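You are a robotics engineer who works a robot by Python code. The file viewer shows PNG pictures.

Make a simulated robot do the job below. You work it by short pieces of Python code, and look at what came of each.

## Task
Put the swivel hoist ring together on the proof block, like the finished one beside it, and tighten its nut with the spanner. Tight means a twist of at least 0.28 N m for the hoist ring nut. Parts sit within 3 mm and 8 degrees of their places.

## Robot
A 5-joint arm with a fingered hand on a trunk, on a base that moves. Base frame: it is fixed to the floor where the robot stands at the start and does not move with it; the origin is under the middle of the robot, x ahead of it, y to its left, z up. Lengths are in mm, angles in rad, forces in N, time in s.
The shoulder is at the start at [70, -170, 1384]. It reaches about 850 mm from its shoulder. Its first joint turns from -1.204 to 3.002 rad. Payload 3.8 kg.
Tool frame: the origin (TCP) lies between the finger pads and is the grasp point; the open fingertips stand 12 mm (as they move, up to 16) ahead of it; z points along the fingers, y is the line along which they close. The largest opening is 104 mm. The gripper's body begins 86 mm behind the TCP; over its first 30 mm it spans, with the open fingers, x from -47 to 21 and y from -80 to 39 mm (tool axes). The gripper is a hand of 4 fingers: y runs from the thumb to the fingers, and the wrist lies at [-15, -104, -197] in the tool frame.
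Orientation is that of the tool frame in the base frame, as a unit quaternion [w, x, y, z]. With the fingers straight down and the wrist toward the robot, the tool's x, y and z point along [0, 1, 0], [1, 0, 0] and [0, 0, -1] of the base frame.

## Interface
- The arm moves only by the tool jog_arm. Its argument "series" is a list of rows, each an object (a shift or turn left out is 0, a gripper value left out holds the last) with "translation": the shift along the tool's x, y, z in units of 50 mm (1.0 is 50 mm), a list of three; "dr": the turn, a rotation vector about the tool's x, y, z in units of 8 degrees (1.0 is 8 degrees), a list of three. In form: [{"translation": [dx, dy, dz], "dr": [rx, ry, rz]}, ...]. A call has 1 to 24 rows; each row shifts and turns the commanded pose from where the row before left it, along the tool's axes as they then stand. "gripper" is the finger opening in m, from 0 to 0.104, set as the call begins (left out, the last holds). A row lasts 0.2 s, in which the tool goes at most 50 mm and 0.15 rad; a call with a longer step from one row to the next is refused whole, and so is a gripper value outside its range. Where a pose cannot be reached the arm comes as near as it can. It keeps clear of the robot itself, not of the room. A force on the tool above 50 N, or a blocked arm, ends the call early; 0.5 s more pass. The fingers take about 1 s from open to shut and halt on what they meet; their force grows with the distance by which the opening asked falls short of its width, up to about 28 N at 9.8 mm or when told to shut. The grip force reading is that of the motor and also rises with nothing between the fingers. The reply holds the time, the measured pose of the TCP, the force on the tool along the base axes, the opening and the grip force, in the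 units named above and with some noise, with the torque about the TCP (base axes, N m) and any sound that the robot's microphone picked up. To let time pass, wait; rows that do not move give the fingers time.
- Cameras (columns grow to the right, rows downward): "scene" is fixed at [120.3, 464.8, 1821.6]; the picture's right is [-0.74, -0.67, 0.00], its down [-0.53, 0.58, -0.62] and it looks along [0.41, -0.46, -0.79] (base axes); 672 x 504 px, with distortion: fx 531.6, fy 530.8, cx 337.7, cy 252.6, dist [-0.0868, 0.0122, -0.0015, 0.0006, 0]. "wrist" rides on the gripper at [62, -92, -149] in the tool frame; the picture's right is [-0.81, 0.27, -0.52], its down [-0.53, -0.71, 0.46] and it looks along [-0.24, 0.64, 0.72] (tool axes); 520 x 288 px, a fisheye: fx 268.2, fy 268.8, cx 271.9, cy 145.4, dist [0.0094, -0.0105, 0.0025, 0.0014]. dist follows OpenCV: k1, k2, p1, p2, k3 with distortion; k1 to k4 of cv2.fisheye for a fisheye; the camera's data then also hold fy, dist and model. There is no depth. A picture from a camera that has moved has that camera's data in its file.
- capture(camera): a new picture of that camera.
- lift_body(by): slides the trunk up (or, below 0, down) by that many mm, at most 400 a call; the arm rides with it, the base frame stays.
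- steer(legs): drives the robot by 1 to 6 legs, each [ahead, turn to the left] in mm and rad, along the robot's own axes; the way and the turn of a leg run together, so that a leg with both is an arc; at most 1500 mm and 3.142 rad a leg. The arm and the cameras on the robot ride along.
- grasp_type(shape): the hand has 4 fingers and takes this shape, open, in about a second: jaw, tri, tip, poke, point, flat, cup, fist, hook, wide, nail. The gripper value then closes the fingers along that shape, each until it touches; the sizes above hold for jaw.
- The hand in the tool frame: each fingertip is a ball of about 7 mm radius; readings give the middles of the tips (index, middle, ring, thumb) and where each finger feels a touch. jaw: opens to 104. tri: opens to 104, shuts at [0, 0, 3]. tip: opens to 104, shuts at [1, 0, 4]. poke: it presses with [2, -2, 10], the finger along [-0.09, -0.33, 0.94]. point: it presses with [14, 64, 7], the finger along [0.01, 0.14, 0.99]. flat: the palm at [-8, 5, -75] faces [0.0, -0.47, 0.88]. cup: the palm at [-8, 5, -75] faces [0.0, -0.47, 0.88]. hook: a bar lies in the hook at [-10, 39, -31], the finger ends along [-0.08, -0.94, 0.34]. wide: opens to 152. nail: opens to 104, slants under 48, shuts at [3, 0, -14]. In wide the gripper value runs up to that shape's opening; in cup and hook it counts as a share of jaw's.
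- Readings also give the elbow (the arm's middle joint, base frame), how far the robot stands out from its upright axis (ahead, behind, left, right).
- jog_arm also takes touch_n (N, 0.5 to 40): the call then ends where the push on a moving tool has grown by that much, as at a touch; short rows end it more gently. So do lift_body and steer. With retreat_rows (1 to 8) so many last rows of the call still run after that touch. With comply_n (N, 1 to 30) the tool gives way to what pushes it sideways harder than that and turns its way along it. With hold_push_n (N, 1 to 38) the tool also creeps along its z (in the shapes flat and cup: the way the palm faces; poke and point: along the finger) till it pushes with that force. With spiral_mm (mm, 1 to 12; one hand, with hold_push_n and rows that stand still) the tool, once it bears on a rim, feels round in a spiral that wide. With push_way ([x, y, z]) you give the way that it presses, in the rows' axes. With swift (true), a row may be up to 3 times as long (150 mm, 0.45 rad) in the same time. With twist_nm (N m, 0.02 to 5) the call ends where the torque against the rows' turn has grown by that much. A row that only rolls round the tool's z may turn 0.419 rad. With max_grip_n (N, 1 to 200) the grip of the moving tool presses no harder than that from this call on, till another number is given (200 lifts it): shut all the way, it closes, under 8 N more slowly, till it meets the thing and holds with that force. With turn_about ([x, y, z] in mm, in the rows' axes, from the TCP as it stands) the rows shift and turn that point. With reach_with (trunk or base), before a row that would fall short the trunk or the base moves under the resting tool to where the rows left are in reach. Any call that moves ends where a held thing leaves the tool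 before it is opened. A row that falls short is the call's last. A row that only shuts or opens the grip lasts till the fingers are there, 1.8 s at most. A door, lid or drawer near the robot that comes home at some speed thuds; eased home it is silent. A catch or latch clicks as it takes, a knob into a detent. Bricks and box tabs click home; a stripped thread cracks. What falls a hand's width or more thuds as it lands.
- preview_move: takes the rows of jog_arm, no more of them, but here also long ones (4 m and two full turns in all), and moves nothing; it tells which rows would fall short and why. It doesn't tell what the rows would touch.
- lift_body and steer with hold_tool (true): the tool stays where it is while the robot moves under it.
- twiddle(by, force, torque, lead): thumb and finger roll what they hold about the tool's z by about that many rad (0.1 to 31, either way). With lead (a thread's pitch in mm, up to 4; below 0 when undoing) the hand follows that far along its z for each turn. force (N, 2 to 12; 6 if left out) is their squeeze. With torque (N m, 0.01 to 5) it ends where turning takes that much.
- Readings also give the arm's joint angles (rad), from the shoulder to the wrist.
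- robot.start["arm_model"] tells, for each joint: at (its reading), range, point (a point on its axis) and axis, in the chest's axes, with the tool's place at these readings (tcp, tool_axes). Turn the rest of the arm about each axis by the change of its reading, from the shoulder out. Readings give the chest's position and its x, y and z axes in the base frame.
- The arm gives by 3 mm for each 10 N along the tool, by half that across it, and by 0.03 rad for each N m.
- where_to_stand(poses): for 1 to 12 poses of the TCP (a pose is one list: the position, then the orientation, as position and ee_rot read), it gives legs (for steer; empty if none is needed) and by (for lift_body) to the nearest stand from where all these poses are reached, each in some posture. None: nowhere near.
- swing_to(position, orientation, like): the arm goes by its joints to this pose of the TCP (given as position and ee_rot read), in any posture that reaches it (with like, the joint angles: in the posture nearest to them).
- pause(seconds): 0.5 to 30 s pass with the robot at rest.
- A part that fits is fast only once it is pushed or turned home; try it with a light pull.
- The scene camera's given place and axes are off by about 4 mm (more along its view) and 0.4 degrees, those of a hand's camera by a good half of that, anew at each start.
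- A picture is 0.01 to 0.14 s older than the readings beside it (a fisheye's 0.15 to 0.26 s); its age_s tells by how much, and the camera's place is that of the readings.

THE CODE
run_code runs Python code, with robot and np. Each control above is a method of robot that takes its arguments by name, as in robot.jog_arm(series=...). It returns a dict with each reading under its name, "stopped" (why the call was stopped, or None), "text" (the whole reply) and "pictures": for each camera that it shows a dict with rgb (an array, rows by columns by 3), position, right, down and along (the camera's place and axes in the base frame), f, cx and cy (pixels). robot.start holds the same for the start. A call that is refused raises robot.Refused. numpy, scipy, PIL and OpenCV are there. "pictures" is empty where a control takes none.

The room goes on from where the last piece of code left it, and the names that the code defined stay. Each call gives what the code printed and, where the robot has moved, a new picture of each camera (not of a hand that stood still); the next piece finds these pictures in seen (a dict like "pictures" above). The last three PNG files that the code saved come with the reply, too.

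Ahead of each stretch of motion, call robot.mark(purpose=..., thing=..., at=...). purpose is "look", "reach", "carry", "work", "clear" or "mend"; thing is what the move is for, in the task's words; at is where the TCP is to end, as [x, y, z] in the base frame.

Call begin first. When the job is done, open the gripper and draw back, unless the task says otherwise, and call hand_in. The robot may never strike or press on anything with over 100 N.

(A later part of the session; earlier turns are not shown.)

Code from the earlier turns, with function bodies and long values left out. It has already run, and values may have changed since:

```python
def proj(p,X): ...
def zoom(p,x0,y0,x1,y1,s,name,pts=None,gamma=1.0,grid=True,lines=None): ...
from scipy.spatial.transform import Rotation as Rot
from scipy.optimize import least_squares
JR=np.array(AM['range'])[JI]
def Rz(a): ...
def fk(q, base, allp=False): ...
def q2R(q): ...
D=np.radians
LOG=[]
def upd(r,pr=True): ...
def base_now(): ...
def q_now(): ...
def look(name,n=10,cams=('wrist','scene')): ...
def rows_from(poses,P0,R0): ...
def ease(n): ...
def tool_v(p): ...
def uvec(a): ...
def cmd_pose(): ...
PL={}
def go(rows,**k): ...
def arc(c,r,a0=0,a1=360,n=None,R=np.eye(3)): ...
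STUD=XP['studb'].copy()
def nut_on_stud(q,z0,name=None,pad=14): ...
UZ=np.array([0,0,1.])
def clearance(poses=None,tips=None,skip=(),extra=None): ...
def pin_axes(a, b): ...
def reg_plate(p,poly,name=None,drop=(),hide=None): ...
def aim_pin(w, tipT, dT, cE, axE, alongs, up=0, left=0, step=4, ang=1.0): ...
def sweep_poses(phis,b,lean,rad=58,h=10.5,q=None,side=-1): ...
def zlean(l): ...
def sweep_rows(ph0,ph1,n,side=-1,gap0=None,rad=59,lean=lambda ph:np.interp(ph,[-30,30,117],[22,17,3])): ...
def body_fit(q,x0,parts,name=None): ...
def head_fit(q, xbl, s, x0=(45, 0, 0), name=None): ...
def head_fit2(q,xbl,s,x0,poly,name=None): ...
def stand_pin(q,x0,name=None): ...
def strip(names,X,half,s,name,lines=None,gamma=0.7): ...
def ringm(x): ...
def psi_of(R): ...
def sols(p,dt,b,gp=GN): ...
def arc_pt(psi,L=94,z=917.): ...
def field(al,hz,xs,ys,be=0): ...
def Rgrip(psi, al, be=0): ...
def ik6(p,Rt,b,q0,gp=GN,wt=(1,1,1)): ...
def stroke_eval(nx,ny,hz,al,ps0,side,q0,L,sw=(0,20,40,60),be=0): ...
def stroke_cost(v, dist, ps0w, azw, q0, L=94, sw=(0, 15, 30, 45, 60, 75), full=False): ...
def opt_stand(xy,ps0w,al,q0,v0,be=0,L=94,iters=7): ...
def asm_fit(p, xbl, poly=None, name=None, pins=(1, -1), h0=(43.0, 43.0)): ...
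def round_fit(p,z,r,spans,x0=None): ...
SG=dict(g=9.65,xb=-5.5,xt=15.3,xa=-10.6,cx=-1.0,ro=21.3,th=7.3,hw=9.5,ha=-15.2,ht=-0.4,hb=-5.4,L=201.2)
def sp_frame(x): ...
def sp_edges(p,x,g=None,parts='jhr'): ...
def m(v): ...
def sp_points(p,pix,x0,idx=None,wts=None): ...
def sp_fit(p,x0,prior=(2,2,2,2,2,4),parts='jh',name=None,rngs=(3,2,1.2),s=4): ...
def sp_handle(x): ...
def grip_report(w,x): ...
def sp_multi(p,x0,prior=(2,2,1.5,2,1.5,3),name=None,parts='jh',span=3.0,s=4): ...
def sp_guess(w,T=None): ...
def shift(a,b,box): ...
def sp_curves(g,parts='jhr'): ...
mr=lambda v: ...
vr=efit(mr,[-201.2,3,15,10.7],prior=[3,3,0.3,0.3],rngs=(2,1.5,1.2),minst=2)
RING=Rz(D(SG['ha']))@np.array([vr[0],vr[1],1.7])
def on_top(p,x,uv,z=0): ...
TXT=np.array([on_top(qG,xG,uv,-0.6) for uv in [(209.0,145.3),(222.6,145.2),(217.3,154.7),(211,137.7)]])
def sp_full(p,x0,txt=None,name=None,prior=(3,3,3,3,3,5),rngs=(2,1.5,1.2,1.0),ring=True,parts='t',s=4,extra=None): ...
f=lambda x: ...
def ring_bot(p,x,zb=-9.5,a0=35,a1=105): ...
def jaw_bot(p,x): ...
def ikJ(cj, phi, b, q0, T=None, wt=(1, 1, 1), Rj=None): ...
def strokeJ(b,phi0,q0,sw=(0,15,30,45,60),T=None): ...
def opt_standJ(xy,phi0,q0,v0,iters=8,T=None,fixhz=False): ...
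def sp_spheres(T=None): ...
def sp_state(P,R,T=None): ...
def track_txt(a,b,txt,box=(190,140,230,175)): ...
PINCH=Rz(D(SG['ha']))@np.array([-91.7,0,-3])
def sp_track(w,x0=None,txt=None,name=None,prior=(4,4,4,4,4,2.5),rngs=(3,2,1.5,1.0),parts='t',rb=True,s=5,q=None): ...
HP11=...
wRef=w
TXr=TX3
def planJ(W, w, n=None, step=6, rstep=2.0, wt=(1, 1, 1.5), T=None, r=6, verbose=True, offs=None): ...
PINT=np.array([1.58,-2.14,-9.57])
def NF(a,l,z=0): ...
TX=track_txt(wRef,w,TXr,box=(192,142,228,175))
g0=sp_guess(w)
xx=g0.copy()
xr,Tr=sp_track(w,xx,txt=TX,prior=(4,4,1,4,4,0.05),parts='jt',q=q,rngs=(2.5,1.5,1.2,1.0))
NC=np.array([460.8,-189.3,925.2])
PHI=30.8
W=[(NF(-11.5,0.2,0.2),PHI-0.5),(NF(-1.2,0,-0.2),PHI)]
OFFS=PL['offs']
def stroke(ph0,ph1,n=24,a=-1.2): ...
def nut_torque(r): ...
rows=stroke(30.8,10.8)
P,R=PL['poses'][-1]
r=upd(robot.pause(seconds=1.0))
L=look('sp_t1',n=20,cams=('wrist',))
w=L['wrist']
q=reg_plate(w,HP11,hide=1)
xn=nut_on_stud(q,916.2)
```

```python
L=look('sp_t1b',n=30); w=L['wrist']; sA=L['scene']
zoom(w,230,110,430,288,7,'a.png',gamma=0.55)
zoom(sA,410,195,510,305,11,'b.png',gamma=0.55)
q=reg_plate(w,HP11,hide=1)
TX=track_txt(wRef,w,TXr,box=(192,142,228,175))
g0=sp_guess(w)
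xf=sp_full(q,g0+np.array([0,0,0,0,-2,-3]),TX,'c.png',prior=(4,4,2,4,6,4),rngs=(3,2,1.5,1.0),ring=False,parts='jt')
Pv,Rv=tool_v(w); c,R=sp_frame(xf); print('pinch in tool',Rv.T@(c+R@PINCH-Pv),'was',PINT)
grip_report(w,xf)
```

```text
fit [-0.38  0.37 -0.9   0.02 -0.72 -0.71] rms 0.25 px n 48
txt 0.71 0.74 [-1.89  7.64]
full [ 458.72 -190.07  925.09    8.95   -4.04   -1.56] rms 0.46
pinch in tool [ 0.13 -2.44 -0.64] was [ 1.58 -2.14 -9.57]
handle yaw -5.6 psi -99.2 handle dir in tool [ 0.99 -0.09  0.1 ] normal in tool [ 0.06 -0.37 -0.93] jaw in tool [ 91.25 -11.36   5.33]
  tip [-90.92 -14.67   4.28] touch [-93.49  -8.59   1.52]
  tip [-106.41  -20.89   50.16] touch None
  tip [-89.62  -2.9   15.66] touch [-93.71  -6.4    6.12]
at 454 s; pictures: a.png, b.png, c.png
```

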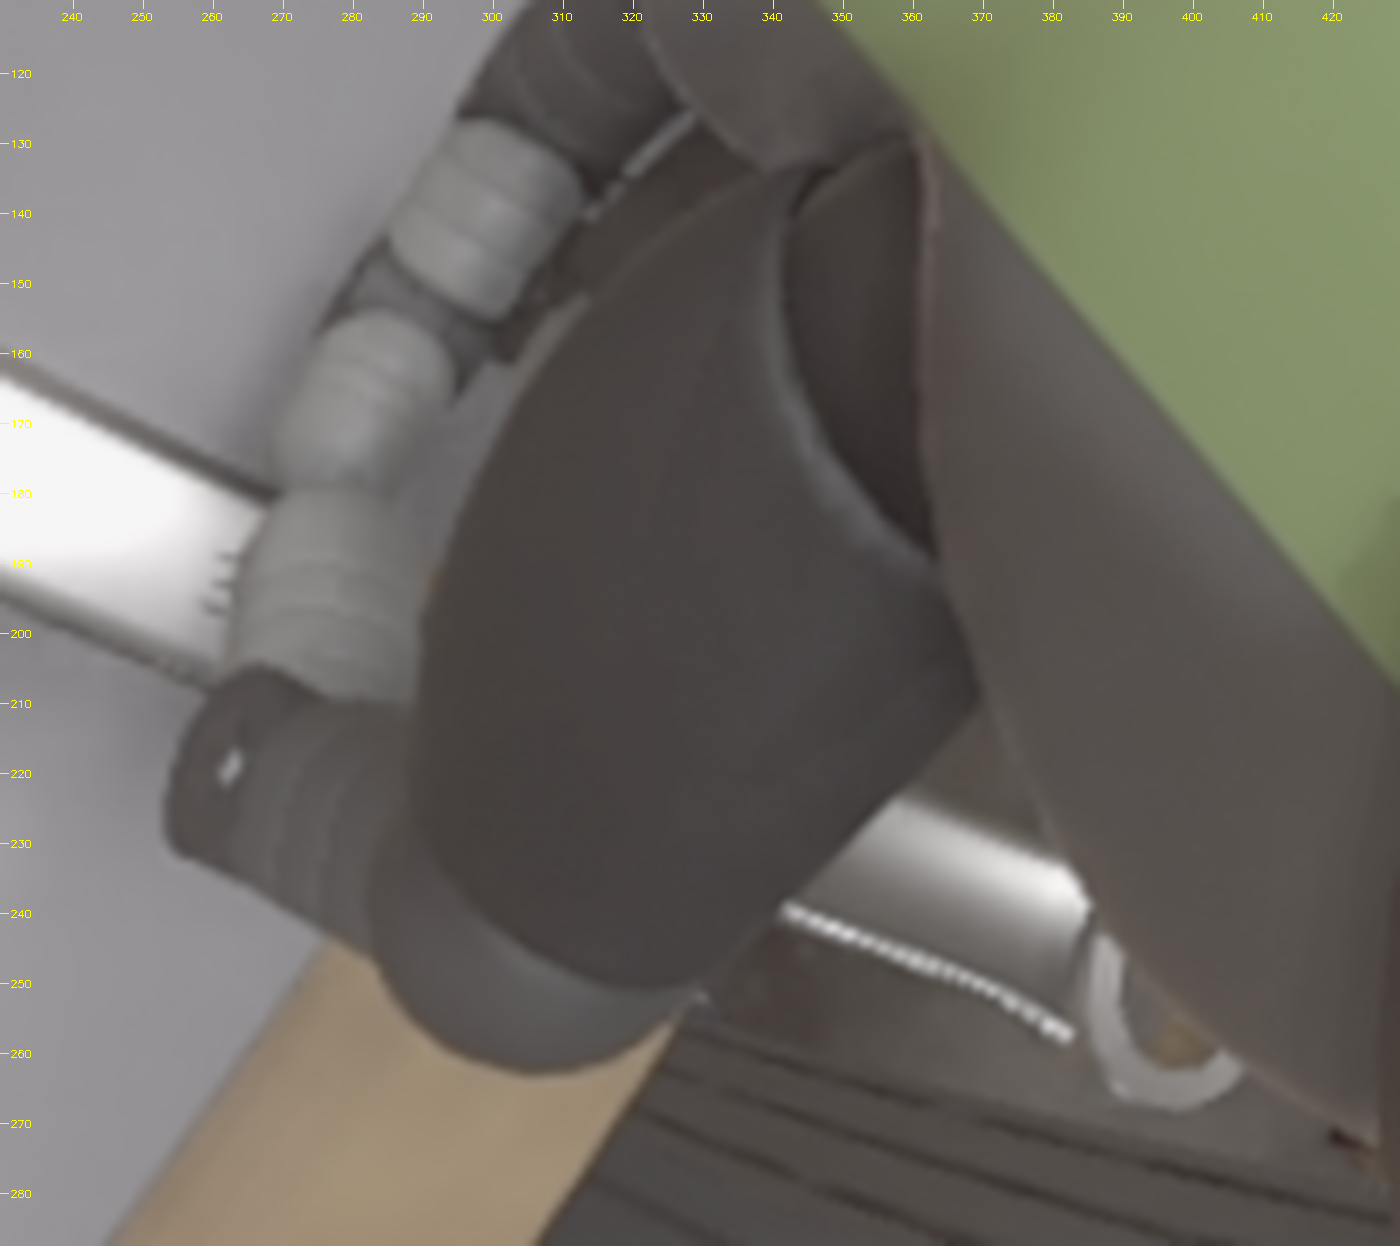

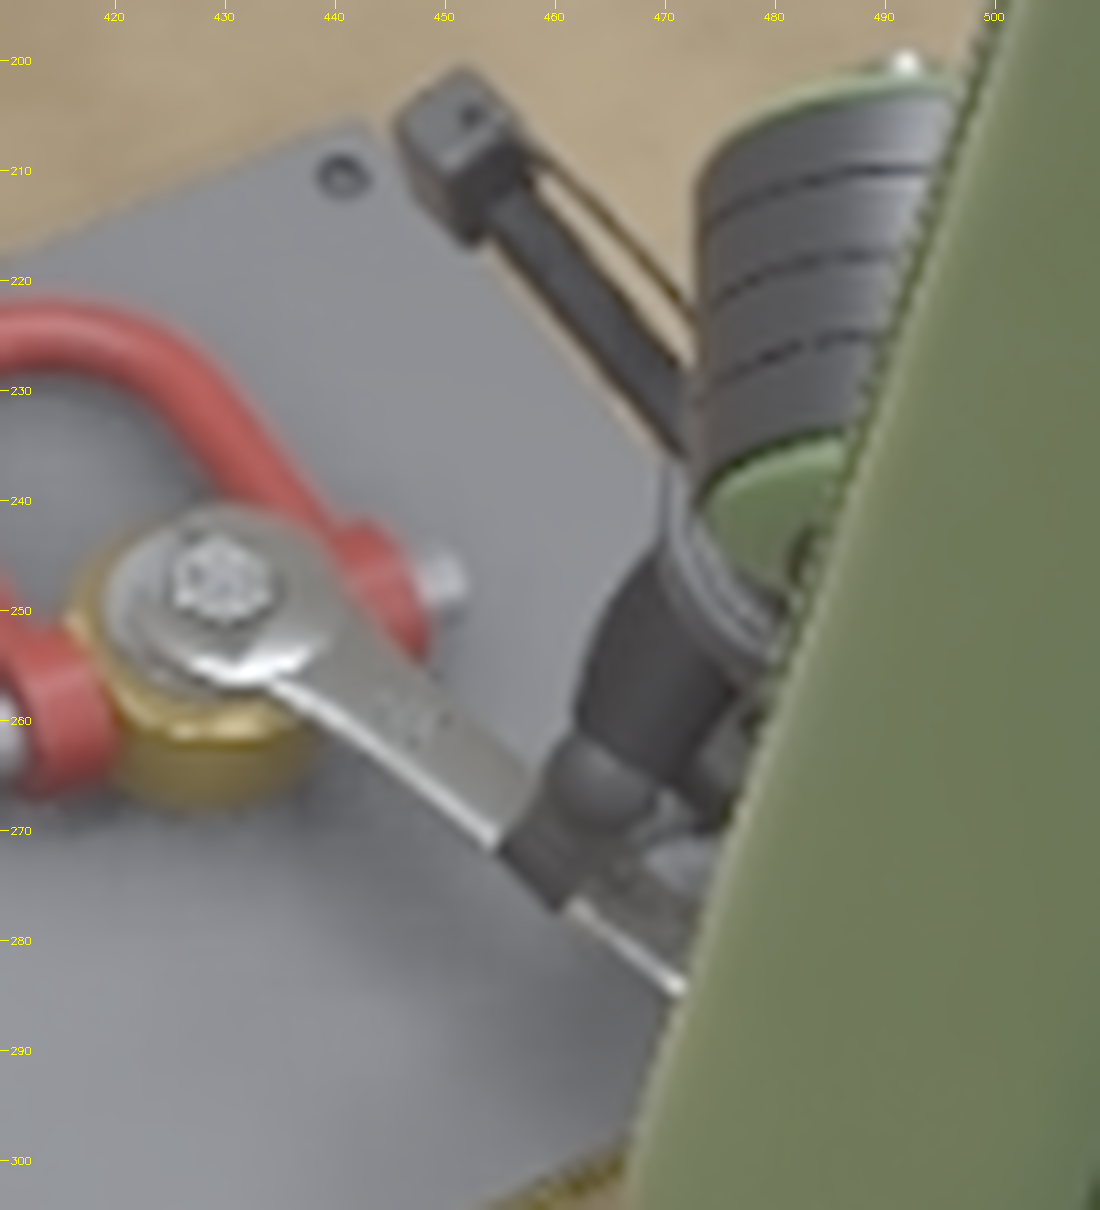

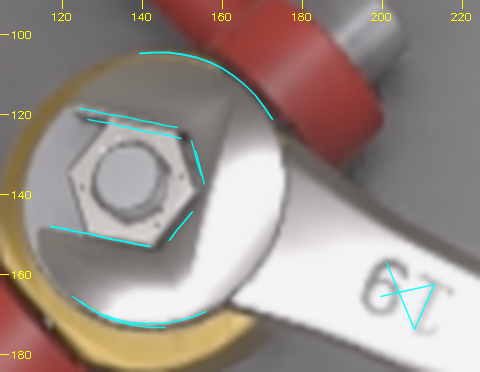

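```python
print(vr)
for p0 in (-2,-4,-6):
    xx=xf.copy(); xx[4]=p0
    xa=sp_full(q,xx,TX,'a.png' if p0==-4 else None,prior=(2,2,1,4,6,2),rngs=(4,3,2,1.5,1.0),ring=True,parts='jth',s=5)
    c,R=sp_frame(xa); print('  pinch in tool',Rv.T@(c+R@PINCH-Pv),'ring',c+R@RING,'state',sp_state(c,R,(np.zeros(3),np.eye(3)))[1:])
print(HP11)
```

```text
[-200.13    3.54   15.19    9.45]
full [ 458.9  -189.92  925.2     8.58   -0.26   -2.39] rms 0.49
  pinch in tool [ 0.55 -5.03 -5.65] ring [ 260.2  -165.73  923.78] state (np.float64(8.577692325203637), np.float64(-0.8532680173192179), np.float64(-2.2498969216466937))
full [ 458.99 -189.99  925.09    8.49   -1.41   -2.29] rms 0.52
  pinch in tool [ 0.49 -4.48 -3.87] ring [ 260.4  -165.47  919.9 ] state (np.float64(8.485745260784961), np.float64(-1.9383431015588393), np.float64(-1.863513026807266))
full [ 459.47 -189.63  927.09    9.22   -5.01   -3.37] rms 0.79
  pinch in tool [ 1.06 -2.44 -0.27] ring [ 261.37 -167.55  908.8 ] state (np.float64(9.220617216848808), np.float64(-5.695046541487668), np.float64(-1.9911185309491266))
[[108. 138.]
 [122. 108.]
 [150. 100.]
 [178. 115.]
 [215. 142.]
 [268. 168.]
 [275. 150.]
 [300. 105.]
 [325.  75.]
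 [350.  65.]
 [520. 100.]
 [520. 288.]
 [420. 288.]
 [385. 262.]
 [350. 238.]
 [320. 272.]
 [280. 270.]
 [243. 245.]
 [252. 203.]
 [165. 168.]
 [130. 172.]]
at 454 s; pictures: a.png
```

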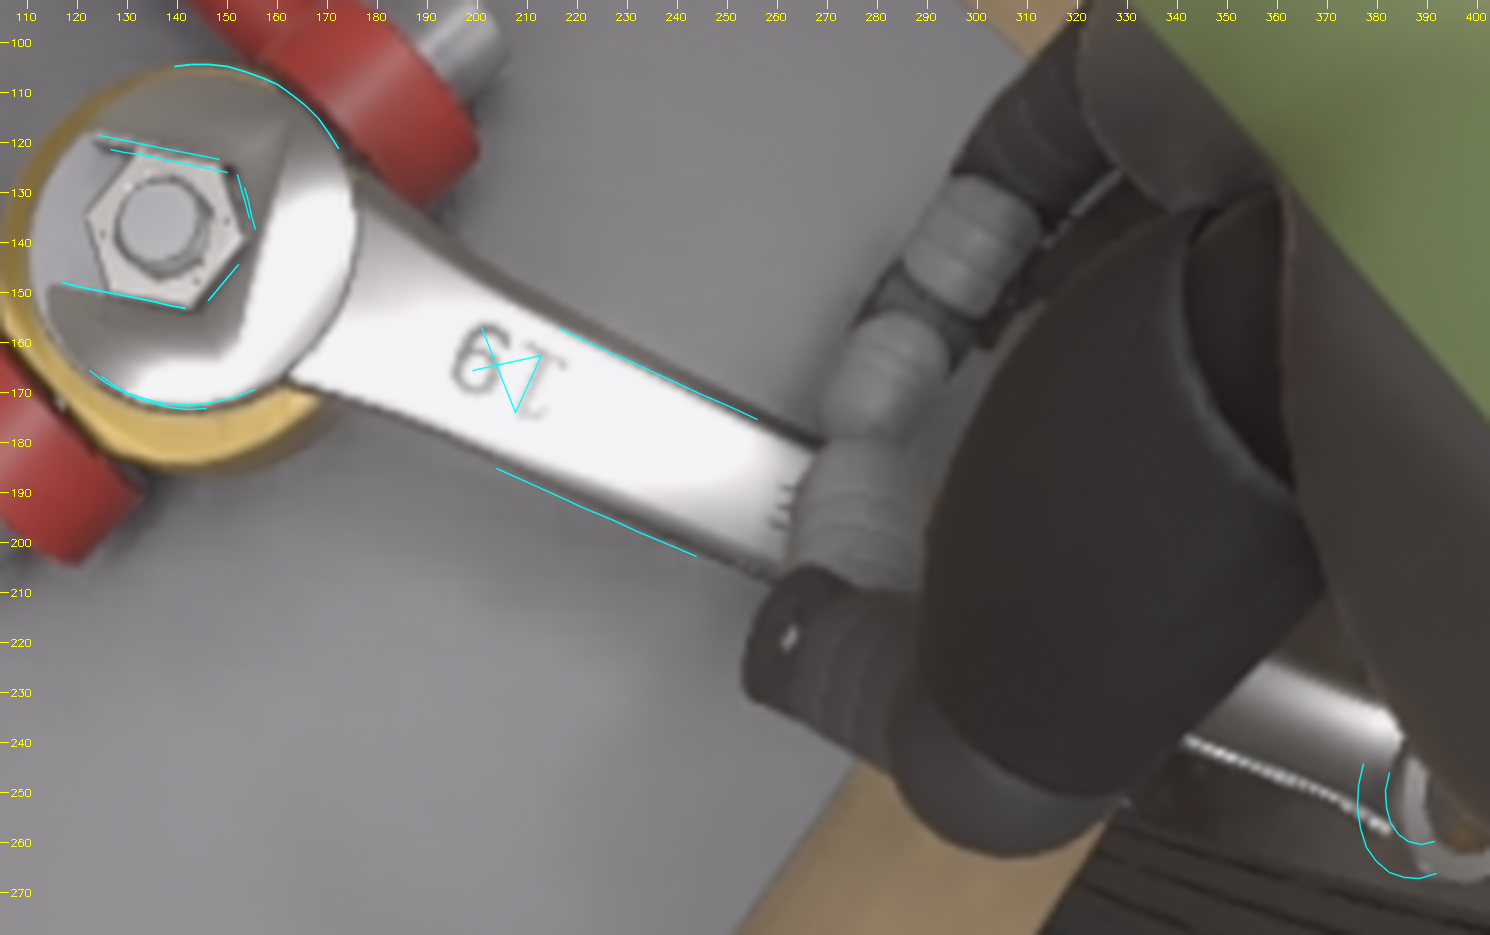

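```python
zoom(w,370,228,420,278,20,'b.png',gamma=0.55)
ro_=np.array([(385.3,245),(385,252),(386.3,260),(389,265),(396,267.5),(402,266.3),(406.5,262.5)]); ri_=np.array([(389.5,247),(389.7,254),(392,260),(396,262),(401,260.5)])
def ring_res(y,p,ro_,ri_):
    c,R=sp_frame(y); Rh=R@Rz(D(SG['ha'])); out=[]
    for rad,pts in ((15.2,ro_),(10.0,ri_)):
        U=proj(p,arc(c+R@RING,rad,-60,220,n=200,R=Rh)[0]); cc=proj(p,(c+R@RING)[None])[0]
        for u in pts:
            k=np.argmin(np.linalg.norm(U-u,axis=1)); out.append(np.linalg.norm(U[k]-u)*np.sign(np.linalg.norm(u-cc)-np.linalg.norm(U[k]-cc)))
    return np.array(out)
x0=np.array([459.5,-189.7,925,9.5,0,-1.0])
f=lambda y:np.r_[ring_res(y,q,ro_,ri_),(proj(q,sp_frame(y)[0]+TXT@sp_frame(y)[1].T)-TX).ravel(),(y-x0)/np.array([1,1,1,4,8,2])]
rr=least_squares(f,x0); print(rr.x,rr.fun.round(1))
xa=sp_full(q,rr.x,TX,'a.png',prior=(1,1,1,4,6,2),rngs=(1.5,1.0),ring=False,parts='jth',s=5,extra=lambda y:ring_res(y,q,ro_,ri_))
c,R=sp_frame(xa); print('  pinch in tool',Rv.T@(c+R@PINCH-Pv),'ring',c+R@RING,'state',sp_state(c,R,(np.zeros(3),np.eye(3)))[1:]); grip_report(w,xa)
print(ring_res(xa,q,ro_,ri_))
```

```text
[ 458.56 -189.5   925.05    8.9     1.11   -0.89] [-0.2 -0.9 -0.6 -0.1 -0.5 -0.1 -0.3  0.4  0.1  0.8  0.7 -0.1  0.2  0.1 -0.1 -0.2 -0.2 -0.1 -0.3 -0.1 -0.9  0.2  0.  -0.2  0.1  0.1]
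full [ 458.66 -189.8   925.36    8.76    0.96   -0.75] rms 0.45
  pinch in tool [ 0.59 -5.9  -8.24] ring [ 259.93 -166.23  929.59] state (np.float64(8.757005276959317), np.float64(0.7399852074933231), np.float64(-0.9619587831228208))
handle yaw -5.7 psi -99.2 handle dir in tool [ 0.98 -0.05  0.18] normal in tool [ 0.14 -0.38 -0.91] jaw in tool [ 91.17 -11.69   5.15]
  tip [-90.83 -15.07  -4.13] touch [-93.15  -8.97  -7.05]
  tip [-110.27  -21.69   40.17] touch None
  tip [-90.56  -3.39   7.42] touch [-93.78  -6.82  -2.47]
[-0.38 -1.07 -0.9  -0.35 -0.7  -0.19 -0.32  0.24 -0.19  0.52  0.45 -0.14]
at 454 s; pictures: b.png, a.png
```

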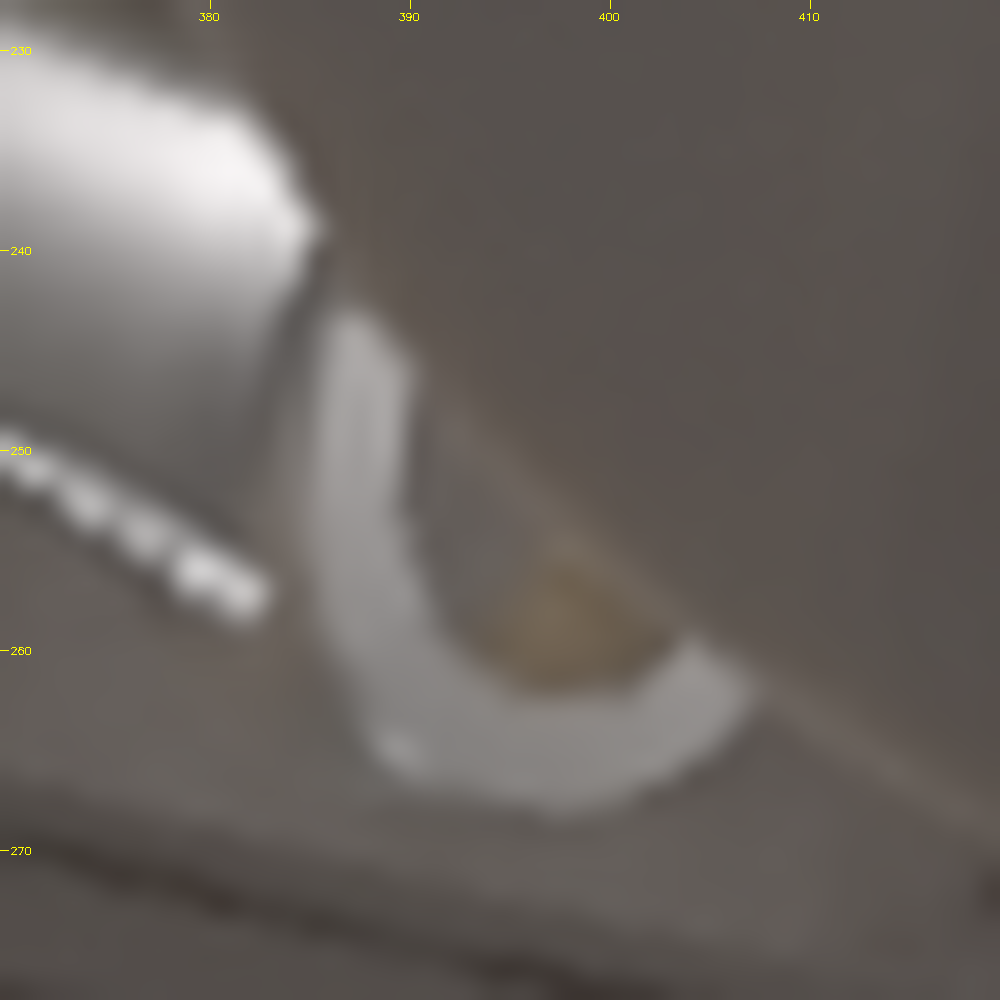

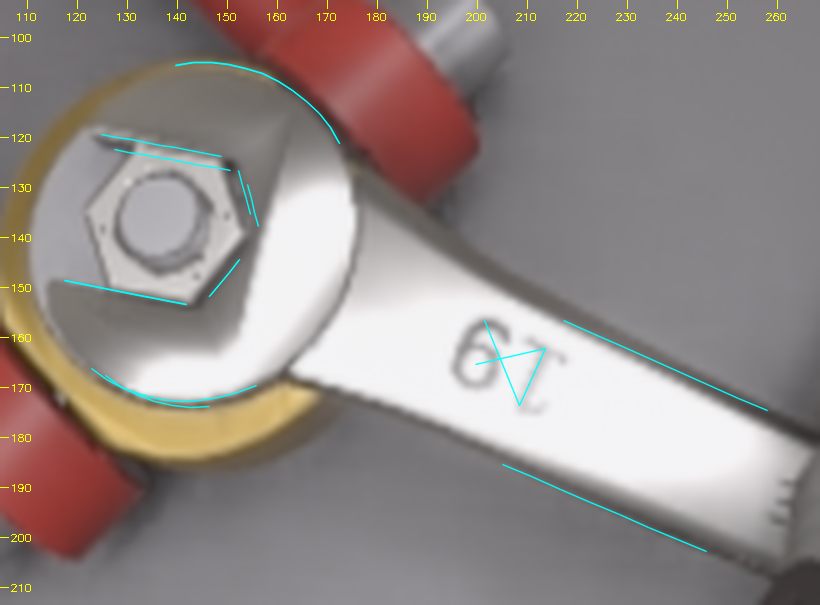

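```python
b0=base_now(); q0=q_now(); P0,R0=fk(q0,b0)
cH,RH,hy=sp_handle(xa); print(hy)
Rh0=Rz(D(hy))
def rel(R): # tool in the level handle frame: yaw, pitch, lean
    M=Rh0.T@R@np.diag([1,-1,-1.]); return Rot.from_matrix(M).as_euler('ZXY',degrees=True)[[0,2,1]]
print('now',rel(R0))
Pp=P0+R0@np.array([1.5,0,-10.])
def ik_lean(yaw,pitch,b,q):
    def f(qq):
        P,R=fk(qq,b); e=rel(R); return np.r_[P+R@np.array([1.5,0,-10.])-Pp,(e[0]-yaw),(e[1]-pitch)]
    r=least_squares(f,np.clip(q,JR[:,0]+1e-4,JR[:,1]-1e-4),bounds=(JR[:,0],JR[:,1]),max_nfev=40); return r.x,rel(fk(r.x,b)[1]),np.abs(r.fun).max()
for yaw in (-20,-3,15,30):
    print('yaw',yaw,[ (p,)+tuple(np.round([ik_lean(yaw,p,b0,q0)[1][2],ik_lean(yaw,p,b0,q0)[2]],1).tolist()) for p in (-40,-25,-10,5,20,35)])
for dh in (-5,-10,-15,-20,-25):
    print('heading',dh,ik_lean(-3,-10,b0+np.array([0,0,D(dh),0]),q0))
for dx in (-50,-100,-150,50):
    print('ahead',dx,ik_lean(-3,-10,b0+np.array([dx*np.cos(b0[2]),dx*np.sin(b0[2]),0,0]),q0))
for dz in (-50,-100):
    print('trunk',dz,ik_lean(-3,-10,b0+np.array([0,0,0,dz]),q0))
```

```text
-5.743782848885484
now [-3.48 -8.18 21.3 ]
yaw -20 [(-40, 51.0, 12.8), (-25, 44.2, 2.8), (-10, 21.7, 0.0), (5, 6.5, 0.0), (20, 2.8, 6.4), (35, 4.2, 16.2)]
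yaw -3 [(-40, 58.6, 3.7), (-25, 41.5, 0.0), (-10, 22.9, 0.0), (5, 12.7, 0.0), (20, 6.7, 0.0), (35, 8.4, 8.5)]
yaw 15 [(-40, 51.8, 0.0), (-25, 34.7, 0.0), (-10, 22.6, 0.0), (5, 16.3, 0.0), (20, 14.0, 0.0), (35, 15.2, 0.6)]
yaw 30 [(-40, 42.3, 0.0), (-25, 30.2, 0.0), (-10, 21.6, 0.0), (5, 18.0, 0.0), (20, 18.5, 0.0), (35, 22.6, 0.0)]
heading -5 (array([-0.76,  0.38,  2.09, -1.33,  2.33]), array([ -3., -10.,  24.]), np.float64(1.0231815394945443e-12))
heading -10 (array([-0.69,  0.33,  2.08, -1.35,  2.2 ]), array([ -3.  , -10.  ,  25.24]), np.float64(1.7053025658242404e-13))
heading -15 (array([-0.63,  0.28,  2.07, -1.36,  2.08]), array([ -3.  , -10.  ,  26.62]), np.float64(2.842170943040401e-14))
heading -20 (array([-0.57,  0.23,  2.05, -1.38,  1.95]), array([ -3.  , -10.  ,  28.13]), np.float64(3.391065206415078e-12))
heading -25 (array([-0.51,  0.17,  2.03, -1.4 ,  1.82]), array([ -3.  , -10.  ,  29.78]), np.float64(1.1368683772161603e-13))
ahead -50 (array([-0.66,  0.38,  2.05, -1.43,  2.38]), array([ -3.  , -10.  ,  21.82]), np.float64(1.1368683772161603e-13))
ahead -100 (array([-0.5 ,  0.35,  1.98, -1.51,  2.32]), array([ -3. , -10. ,  21.6]), np.float64(1.1368683772161603e-13))
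ahead -150 (array([-0.35,  0.32,  1.89, -1.56,  2.26]), array([ -3.  , -10.  ,  21.99]), np.float64(1.7433166021874058e-11))
ahead 50 (array([-0.99,  0.45,  2.1 , -1.14,  2.54]), array([ -3.  , -10.  ,  25.17]), np.float64(1.1368683772161603e-13))
trunk -50 (array([-0.86,  0.48,  2.28, -1.49,  2.51]), array([ -3.  , -10.  ,  20.23]), np.float64(2.5579538487363607e-13))
trunk -100 (array([-0.88,  0.53,  2.45, -1.69,  2.54]), array([ -3.  , -10.  ,  16.93]), np.float64(1.6289192217300297e-12))
at 454 s; pictures: none, as the robot has not moved
```

```python
def relh(R,hy):
    M=Rz(D(hy)).T@R@np.diag([1,-1,-1.]); return Rot.from_matrix(M).as_euler('ZXY',degrees=True)[[0,2,1]]
def ikC(Xw,Xt,hy,yaw,pitch,b,q):
    def f(qq):
        P,R=fk(qq,b); e=relh(R,hy); return np.r_[P+R@Xt-Xw,(e[0]-yaw),(e[1]-pitch)]
    r=least_squares(f,np.clip(q,JR[:,0]+1e-4,JR[:,1]-1e-4),bounds=(JR[:,0],JR[:,1]),max_nfev=40); return r.x,relh(fk(r.x,b)[1],hy),np.abs(r.fun).max()
Pc,Rc=cmd_pose(); print(Pc,relh(Rc,hy))
Xt=np.array([1.5,4.2,-8.]); Xw=Pc+Rc@Xt
for dph in (0,-9):
    Xw2=NC+Rz(D(dph))@(Xw-NC)
    for yaw in (-3,-8,-13):
        print(dph,yaw,[(p,)+tuple(np.round([o[1][2],o[2],o[0][3],o[0][4]],2).tolist()) for p in (0,6,12,18) for o in [ikC(Xw2,Xt,hy+dph,yaw,p,b0,q0)]])
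poses=[]; qq=q0
for dph,yaw,p in ((-4,-3.5,-8),(-9,-3.5,-7),(-9,-5,0),(-9,-7,6),(-9,-8,12),(-9,-8,18)):
    qq,e,er=ikC(NC+Rz(D(dph))@(Xw-NC),Xt,hy+dph,yaw,p,b0,qq); poses.append(fk(qq,b0)); P,R=poses[-1]; print(e,er,qq,(P+R@np.array([-15,-104,-197.])).round(0))
print(robot.preview_move(series=rows_from(poses,Pc,Rc))['text']); clearance(poses)
```

```text
[ 369.08 -182.55  913.6 ] [-3.77 -8.35 21.48]
0 -3 [(0, 15.75, 0.0, -1.59, 2.28), (6, 12.47, 0.0, -1.73, 2.18), (12, 9.81, 0.0, -1.84, 2.1), (18, 7.67, 0.0, -1.95, 2.02)]
0 -8 [(0, 14.7, 0.0, -1.64, 2.34), (6, 10.95, 0.0, -1.78, 2.25), (12, 7.82, 0.0, -1.9, 2.17), (18, 5.2, 0.0, -2.0, 2.09)]
0 -13 [(0, 13.42, 0.0, -1.69, 2.41), (6, 9.15, 0.0, -1.83, 2.32), (12, 5.5, 0.0, -1.95, 2.24), (18, 3.96, 1.79, -2.01, 2.17)]
-9 -3 [(0, 15.79, 0.0, -1.67, 2.39), (6, 11.62, 0.0, -1.81, 2.3), (12, 8.05, 0.0, -1.93, 2.22), (18, 6.02, 1.24, -2.01, 2.15)]
-9 -8 [(0, 14.44, 0.0, -1.72, 2.45), (6, 9.67, 0.0, -1.87, 2.37), (12, 5.52, 0.0, -1.99, 2.29), (18, 5.19, 3.42, -2.01, 2.23)]
-9 -13 [(0, 12.76, 0.0, -1.78, 2.52), (6, 7.32, 0.0, -1.92, 2.44), (12, 4.19, 1.44, -2.01, 2.37), (18, 4.51, 5.6, -2.01, 2.31)]
[-3.5  -8.   21.91] 1.1368683772161603e-13 [-0.78  0.37  2.09 -1.4   2.47] [ 334. -143. 1132.]
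[-3.5  -7.   21.65] 8.526512829121202e-14 [-0.74  0.34  2.09 -1.47  2.51] [ 342. -132. 1132.]
[-5.    0.   15.29] 2.8421709430404007e-13 [-0.63  0.31  2.06 -1.69  2.41] [ 372. -118. 1130.]
[-7.    6.   10.09] 1.1368683772161603e-13 [-0.54  0.29  2.   -1.85  2.35] [ 400. -108. 1125.]
[-8.   12.    5.52] 5.684341886080802e-14 [-0.46  0.28  1.93 -1.99  2.29] [ 425. -101. 1117.]
[-5.85 14.58  5.19] 3.4182479316475582 [-0.44  0.28  1.91 -2.01  2.23] [ 431. -101. 1115.]
every row is in reach
fingertips at the last pose, as now bent (base frame): [[370.0, -181.0, 923.0], [372.0, -174.0, 971.0], [360.0, -169.0, 981.0], [377.0, -167.0, 930.0]]
  clear ['34plate0', '34plate0', '34plate0', '35plate0', '35plate0', '34plate0']
at 454 s; pictures: scene, wrist
```

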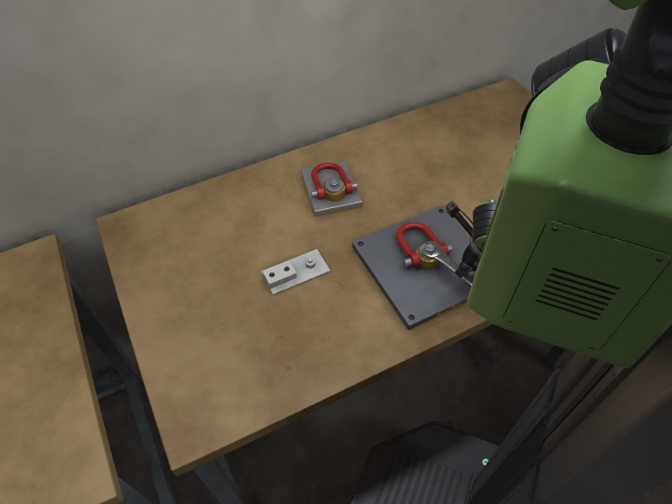

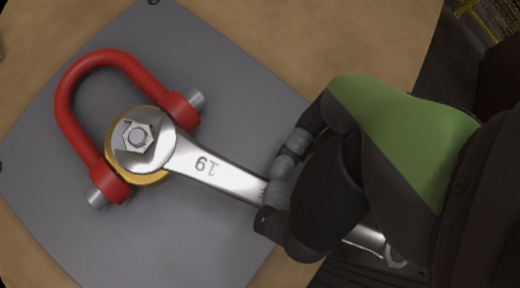

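```python
last=None
for e in LOG:
    if e.get('shape')=='nail':
        key=(e['grip_width'],tuple(e['fingertips'][0]),tuple(e['fingertips'][3]))
        if key!=last:
            t=e.get('touch'); print(e['clock'],e['grip_width'],e['gripper_force'],e['fingertips'][0],e['fingertips'][3],'|',None if not t else (t[0],t[3]))
        last=key
```

```text
55.6 96.8 0.0 [1.0, 58.3, 1.5] [0.2, -58.3, 1.4] | None
59.4 92.2 0.1 [1.0, 58.3, 1.5] [0.2, -58.3, 1.4] | None
62.6 29.2 0.1 [2.1, 21.1, -13.6] [2.2, -22.7, -15.4] | None
65.9 28.8 0.2 [2.1, 21.1, -13.6] [2.2, -22.7, -15.4] | ([5.9, 18.2, -7.1], None)
67.4 14.4 5.7 [3.2, 13.9, -14.1] [3.0, -16.3, -14.9] | ([2.2, 10.5, -11.1], [1.8, -10.6, -13.8])
69.1 14.3 6.0 [3.2, 13.9, -14.1] [3.0, -16.3, -14.9] | ([1.9, 8.5, -11.9], [2.7, -10.0, -12.7])
74.3 14.4 5.9 [3.2, 13.9, -14.1] [3.0, -16.3, -14.9] | ([2.0, 9.4, -12.2], [2.4, -9.5, -13.2])
76.8 14.9 6.7 [3.2, 13.9, -14.1] [3.0, -16.3, -14.9] | ([0.7, 8.7, -10.5], [2.2, -9.9, -14.3])
116.8 21.5 0.0 [8.4, 18.3, -14.4] [-2.2, -18.4, -15.3] | None
117.3 24.5 0.0 [1.9, 20.4, -13.3] [2.5, -19.9, -15.9] | None
157.2 23.9 0.1 [7.5, 18.9, -13.0] [-1.0, -18.9, -14.8] | ([8.2, 17.7, -7.3], None)
157.7 27.4 0.0 [2.4, 20.8, -13.5] [3.0, -22.0, -15.0] | ([6.1, 16.8, -7.2], None)
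188.5 23.8 0.1 [7.6, 19.6, -13.8] [-2.9, -18.9, -15.5] | ([8.1, 18.9, -7.3], None)
189.7 41.1 0.1 [1.8, 27.9, -13.6] [0.7, -27.8, -15.1] | None
353.6 98.4 0.0 [-0.3, 58.8, 2.6] [-0.3, -58.0, 1.9] | None
357.1 31.5 0.1 [2.2, 21.6, -14.3] [1.7, -23.9, -15.3] | None
363.8 31.2 0.1 [2.2, 21.6, -14.3] [1.7, -23.9, -15.3] | ([5.8, 18.0, -7.2], None)
366.1 14.9 18.3 [3.2, 14.1, -14.4] [3.0, -15.9, -15.2] | ([0.4, 8.3, -10.0], [2.7, -10.7, -11.4])
367.0 14.4 14.5 [3.2, 14.1, -14.4] [3.0, -15.9, -15.2] | ([0.9, 9.4, -10.4], [1.4, -9.5, -11.2])
367.8 11.9 18.1 [13.0, 11.5, -13.2] [1.1, -13.1, -16.8] | ([11.3, 8.4, -7.7], [2.3, -8.6, -15.3])
369.4 13.3 6.4 [4.0, 12.9, -13.3] [5.3, -16.4, -15.4] | ([3.9, 8.7, -7.9], [3.4, -10.3, -12.4])
371.5 30.0 0.1 [1.8, 22.3, -13.2] [2.4, -24.2, -14.7] | None
391.6 95.8 0.1 [1.8, 53.6, 4.6] [-0.2, -55.0, 3.0] | None
394.0 30.0 0.0 [1.7, 22.8, -13.8] [1.8, -22.9, -14.8] | None
396.9 31.2 0.0 [1.5, 21.9, -14.4] [1.8, -22.9, -14.8] | ([6.5, 18.5, -6.4], None)
399.7 13.8 6.1 [3.4, 11.8, -12.6] [3.1, -15.7, -14.7] | ([4.0, 8.7, -12.2], [2.8, -10.9, -13.1])
400.5 14.3 5.8 [3.8, 12.9, -14.1] [2.4, -16.3, -15.4] | ([3.0, 7.7, -11.9], [0.1, -10.9, -7.8])
401.5 14.2 5.9 [3.2, 12.8, -13.7] [2.4, -16.3, -15.4] | ([2.0, 7.6, -11.6], [-1.2, -10.8, -7.6])
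404.2 10.7 9.5 [2.7, 11.9, -13.2] [1.5, -15.9, -14.2] | ([2.1, 7.9, -11.6], [-0.4, -10.6, -6.1])
410.7 11.5 9.5 [2.9, 12.9, -12.3] [1.5, -15.9, -14.2] | ([3.0, 8.1, -11.6], [0.0, -11.0, -7.1])
416.2 11.5 10.1 [2.9, 12.9, -12.3] [0.6, -14.5, -14.1] | ([1.6, 9.4, -11.6], [-0.3, -10.3, -7.4])
416.7 11.4 9.5 [2.9, 12.9, -12.3] [2.1, -14.4, -14.8] | ([3.8, 8.9, -13.0], [-0.9, -10.3, -6.6])
419.4 11.5 9.5 [2.7, 14.0, -12.2] [2.1, -14.4, -14.8] | ([2.6, 9.4, -7.5], [-0.7, -9.0, -7.5])
419.9 11.8 9.7 [2.7, 14.0, -12.2] [3.0, -15.2, -14.4] | ([2.2, 10.4, -8.2], [-1.1, -10.1, -7.8])
422.7 10.9 9.1 [2.8, 12.1, -13.9] [1.7, -15.9, -14.3] | ([2.7, 8.6, -10.8], [0.7, -10.8, -5.8])
423.2 10.8 9.4 [2.8, 12.1, -13.9] [1.7, -15.9, -14.3] | ([2.1, 8.5, -10.9], [0.6, -10.9, -6.5])
425.8 10.9 9.6 [2.9, 13.3, -12.6] [1.5, -15.5, -13.8] | ([2.1, 8.5, -10.9], [0.1, -10.0, -6.5])
437.4 10.2 9.8 [3.4, 13.2, -12.3] [0.7, -15.1, -15.8] | ([2.7, 9.3, -9.5], [-0.8, -10.0, -7.0])
440.6 10.8 9.7 [3.9, 12.9, -12.2] [0.7, -15.1, -15.8] | ([2.9, 9.5, -11.1], [-0.6, -9.9, -7.2])
441.1 10.9 9.6 [3.9, 12.9, -12.2] [0.7, -15.1, -15.8] | ([3.5, 8.8, -10.2], [-0.9, -10.0, -7.2])
443.8 11.2 9.3 [4.1, 11.9, -14.3] [2.8, -15.0, -14.4] | ([2.2, 7.8, -11.7], [0.5, -10.1, -6.6])
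452.6 4.5 9.6 [3.0, 8.4, -12.6] [3.6, -6.8, -18.8] | ([0.7, 4.4, -7.5], [-1.9, 0.0, -12.2])
at 454 s; pictures: none, as the robot has not moved
```

```python
HY=[hy]
def planC(W,Xt,n,verbose=True):
    # W: list of (turn about the nut, dz, dtan, drad, yaw, pitch), all from the present commanded pose
    Pc,Rc=cmd_pose(); b=base_now(); Xw=Pc+Rc@Xt; e0=relh(Rc,HY[0]); A=np.array([(0,0,0,0,e0[0],e0[1])]+[[a if a is not None else e0[k-4] for k,a in enumerate(v)] for v in W],float)
    seg_=np.abs(np.diff(A,axis=0)*np.array([1.6,1,1,1,1,1])).max(1)+1e-6; s=np.r_[0,np.cumsum(seg_)]; qq=q_now(); poses=[]
    for f in ease(n):
        a=[np.interp(f*s[-1],s,A[:,k]) for k in range(6)]; h=HY[0]+a[0]
        X=NC+Rz(D(a[0]))@(Xw-NC)+UZ*a[1]+uvec(h+90)*a[2]-uvec(h)*a[3]
        qq,e,er=ikC(X,Xt,h,a[4],a[5],b,qq); poses.append(fk(qq,b))
    PL['poses']=poses; rows=rows_from(poses,Pc,Rc)
    if verbose: print('from',e0,'to',e,'err %.2f'%er,qq,'max step %.1f mm %.3f rad'%(max(np.linalg.norm(x['translation']) for x in rows)*50,max(np.linalg.norm(x['dr']) for x in rows)*D(8)))
    return rows
def sp_now(name,n=20,pic=True):
    global w,q,xa,TX
    L=look(name,n=n,cams=('wrist',)); w=L['wrist']; q=reg_plate(w,HP11,hide=1); xn=nut_on_stud(q,916.2); print('nut',xn)
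    if pic: zoom(w,95,92,425,288,4,'a.png',gamma=0.65)
    return xn
rows=planC([(-6,-5,0,0,None,-7.5)],Xt,14)
P,R=PL['poses'][-1]
robot.mark(purpose='work',thing='hoist ring nut',at=[float(v) for v in P])
r=go(rows,touch_n=3.0)
r=upd(robot.pause(seconds=1.0)); nut_torque(r)
xn=sp_now('sp_t2')
```

```text
from [-3.77 -8.35 21.48] to [-3.77 -7.5  21.96] err 0.00 [-0.76  0.35  2.07 -1.42  2.48] max step 1.0 mm 0.009 rad
t 456.6 P [ 368.7 -173.6  909.1] yaw -105.6 z [ 0.22  0.32 -0.92] F [-0.3 -4.7  0.1] T [ 0.01 -0.01  0.03] w 4.5 gf 9.6 stop None
   q [-0.76  0.35  2.08 -1.42  2.48] chest [ 125.9   49.4 1484. ] hd 19.8 tips [[3.0, 8.4, -12.6], [-9.0, -1.4, -58.9], [-25.6, -4.2, -65.4], [3.6, -6.8, -18.8]]
   >> touch: [[-0.4, 3.7, -8.8], -, -, [-0.7, 0.0, -11.7]]
   >> joints allow a turn about the tool's z of: [0.0, 0.0]
t 457.6 P [ 368.7 -173.5  909.1] yaw -105.6 z [ 0.22  0.32 -0.92] F [-0.1 -4.1  0.6] T [ 0.04 -0.02  0.01] w 4.5 gf 9.5 stop None
   q [-0.76  0.35  2.08 -1.42  2.48] chest [ 125.8   49.4 1484. ] hd 19.8 tips [[3.0, 8.4, -12.6], [-9.0, -1.4, -58.9], [-25.6, -4.2, -65.4], [3.6, -6.8, -18.8]]
   >> mean force: [-0.12, -4.13, -0.53]
   >> touch: [[-0.2, 3.6, -8.9], -, -, [-0.8, 0.0, -12.1]]
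F [-0.07 -3.93  1.15] torque at pinch 0.363 r x F + T 0.373 radial -0.53
fit [ 0.95 -0.29 -0.22  0.81  0.25 -0.22] rms 0.23 px n 46
[(np.float32(10.8), [914.5, 33.9, 0.0, 0.4]), (np.float32(10.8), [914.3, 34.2, 0.1, 0.4]), (np.float32(10.8), [914.1, 34.5, 0.1, 0.4]), (np.float32(5.3), [916.7, -4.2, 0.0, 0.0])]
nut [914.49  33.93   0.04   0.42]
at 458 s; pictures: scene, wrist, a.png
```

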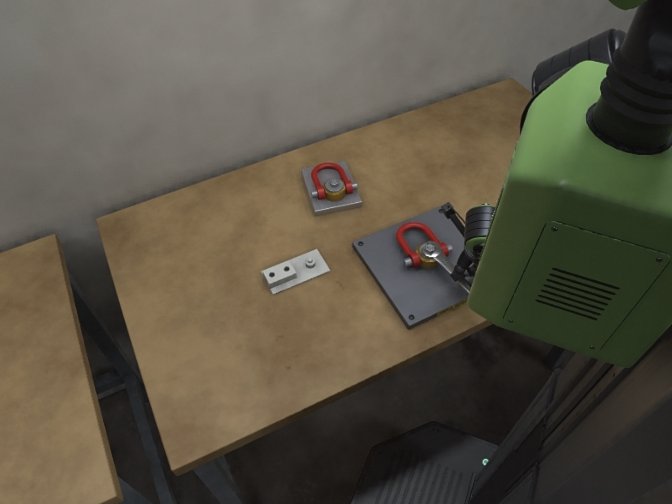

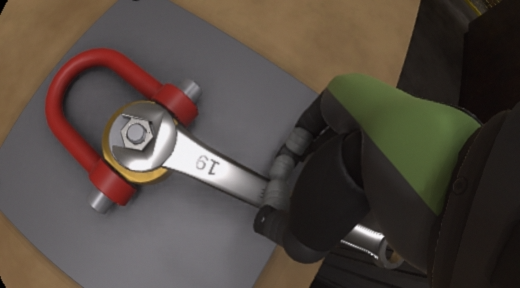

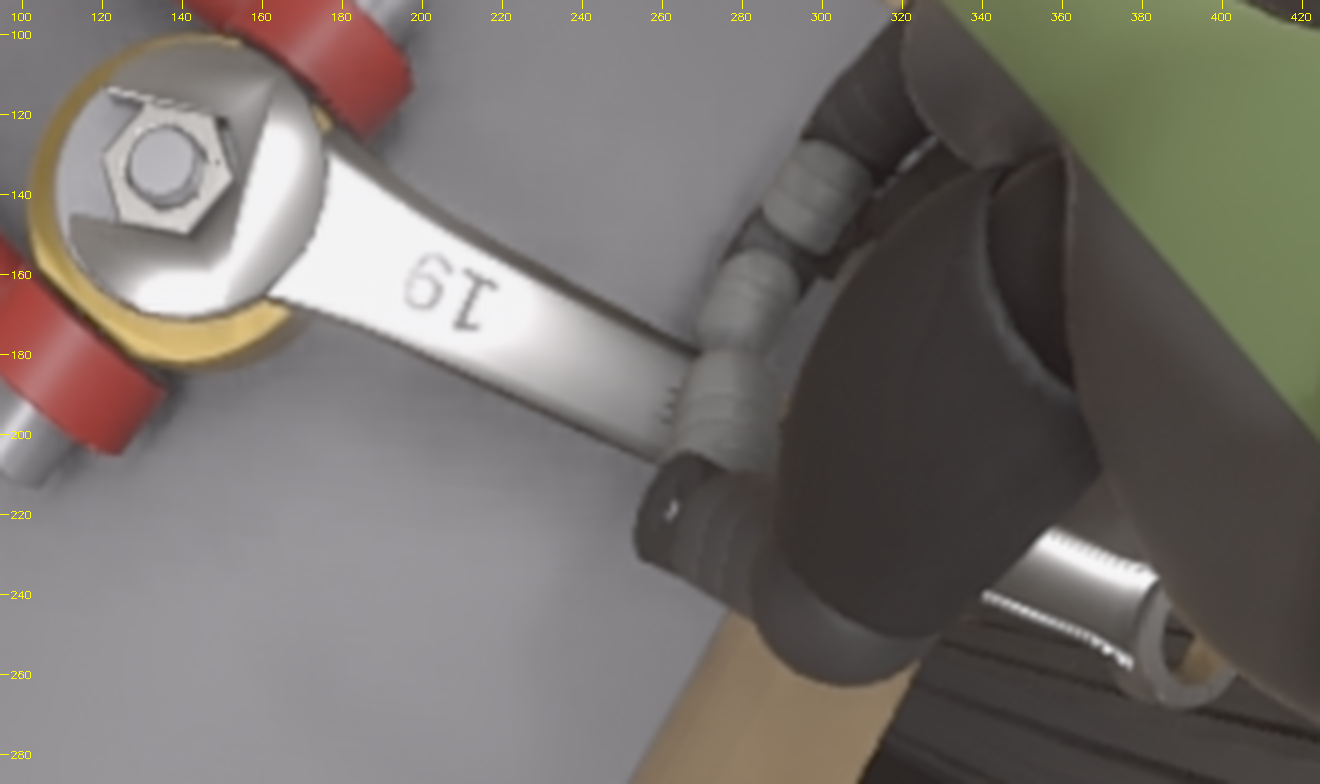

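```python
HY[0]-=6
rows=planC([(-4,-3,0,0,None,-6.5)],Xt,10)
P,R=PL['poses'][-1]
robot.mark(purpose='work',thing='hoist ring nut',at=[float(v) for v in P])
r=go(rows,touch_n=4.0); HY[0]-=4
r=upd(robot.pause(seconds=1.0)); nut_torque(r)
xn=sp_now('sp_t3')
```

```text
from [-3.73 -7.52 21.95] to [-3.73 -6.5  21.66] err 0.00 [-0.72  0.32  2.06 -1.47  2.51] max step 0.9 mm 0.009 rad
t 459.7 P [ 369.4 -168.3  907.1] yaw -108.2 z [ 0.23  0.31 -0.92] F [ 0.2 -2.5  0.2] T [ 0.02  0.02 -0.01] w 4.9 gf 9.5 stop stopped in row 8: the force on the tool changed by as much as was asked; the commanded pose now lies on the row's line, as far along as the tool got
   q [-0.74  0.34  2.07 -1.45  2.51] chest [ 126.3   49.4 1483.5] hd 19.8 tips [[3.7, 8.0, -12.4], [-9.0, -1.4, -58.9], [-25.6, -4.2, -65.4], [3.6, -6.8, -18.8]]
   >> touch: [[-0.2, 3.5, -9.5], -, -, [-1.1, -0.7, -11.4]]
   >> joints allow a turn about the tool's z of: [0.0, 0.0]
   >> stopped in row 8: the force on the tool changed by as much as was asked; the commanded pose now lies on the row's line, as far along as the tool got
t 460.7 P [ 369.3 -168.5  907. ] yaw -108.1 z [ 0.23  0.32 -0.92] F [ 0.5 -1.9  0.8] T [0.   0.   0.02] w 4.8 gf 9.5 stop None
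   q [-0.74  0.34  2.07 -1.45  2.51] chest [ 126.4   49.4 1483.6] hd 19.8 tips [[3.7, 8.0, -12.4], [-9.0, -1.4, -58.9], [-25.6, -4.2, -65.4], [3.6, -6.8, -18.8]]
   >> mean force: [0.07, -2.09, 0.69]
   >> touch: [[-0.3, 2.5, -8.4], -, -, [-0.8, -1.4, -11.7]]
F [ 0.12 -1.89  2.37] torque at pinch 0.171 r x F + T 0.190 radial -0.50
fit [-0.72 -0.32 -0.74  1.42 -0.57 -0.7 ] rms 0.21 px n 45
[(np.float32(11.5), [913.9, 30.3, 0.0, 0.4]), (np.float32(11.2), [914.0, 32.0, -0.1, 0.2]), (np.float32(5.9), [916.6, 8.1, 0.1, 0.1]), (np.float32(4.9), [916.5, 14.6, 0.0, 0.1])]
nut [913.85  30.25   0.04   0.4 ]
at 461 s; pictures: scene, wrist, a.png
```

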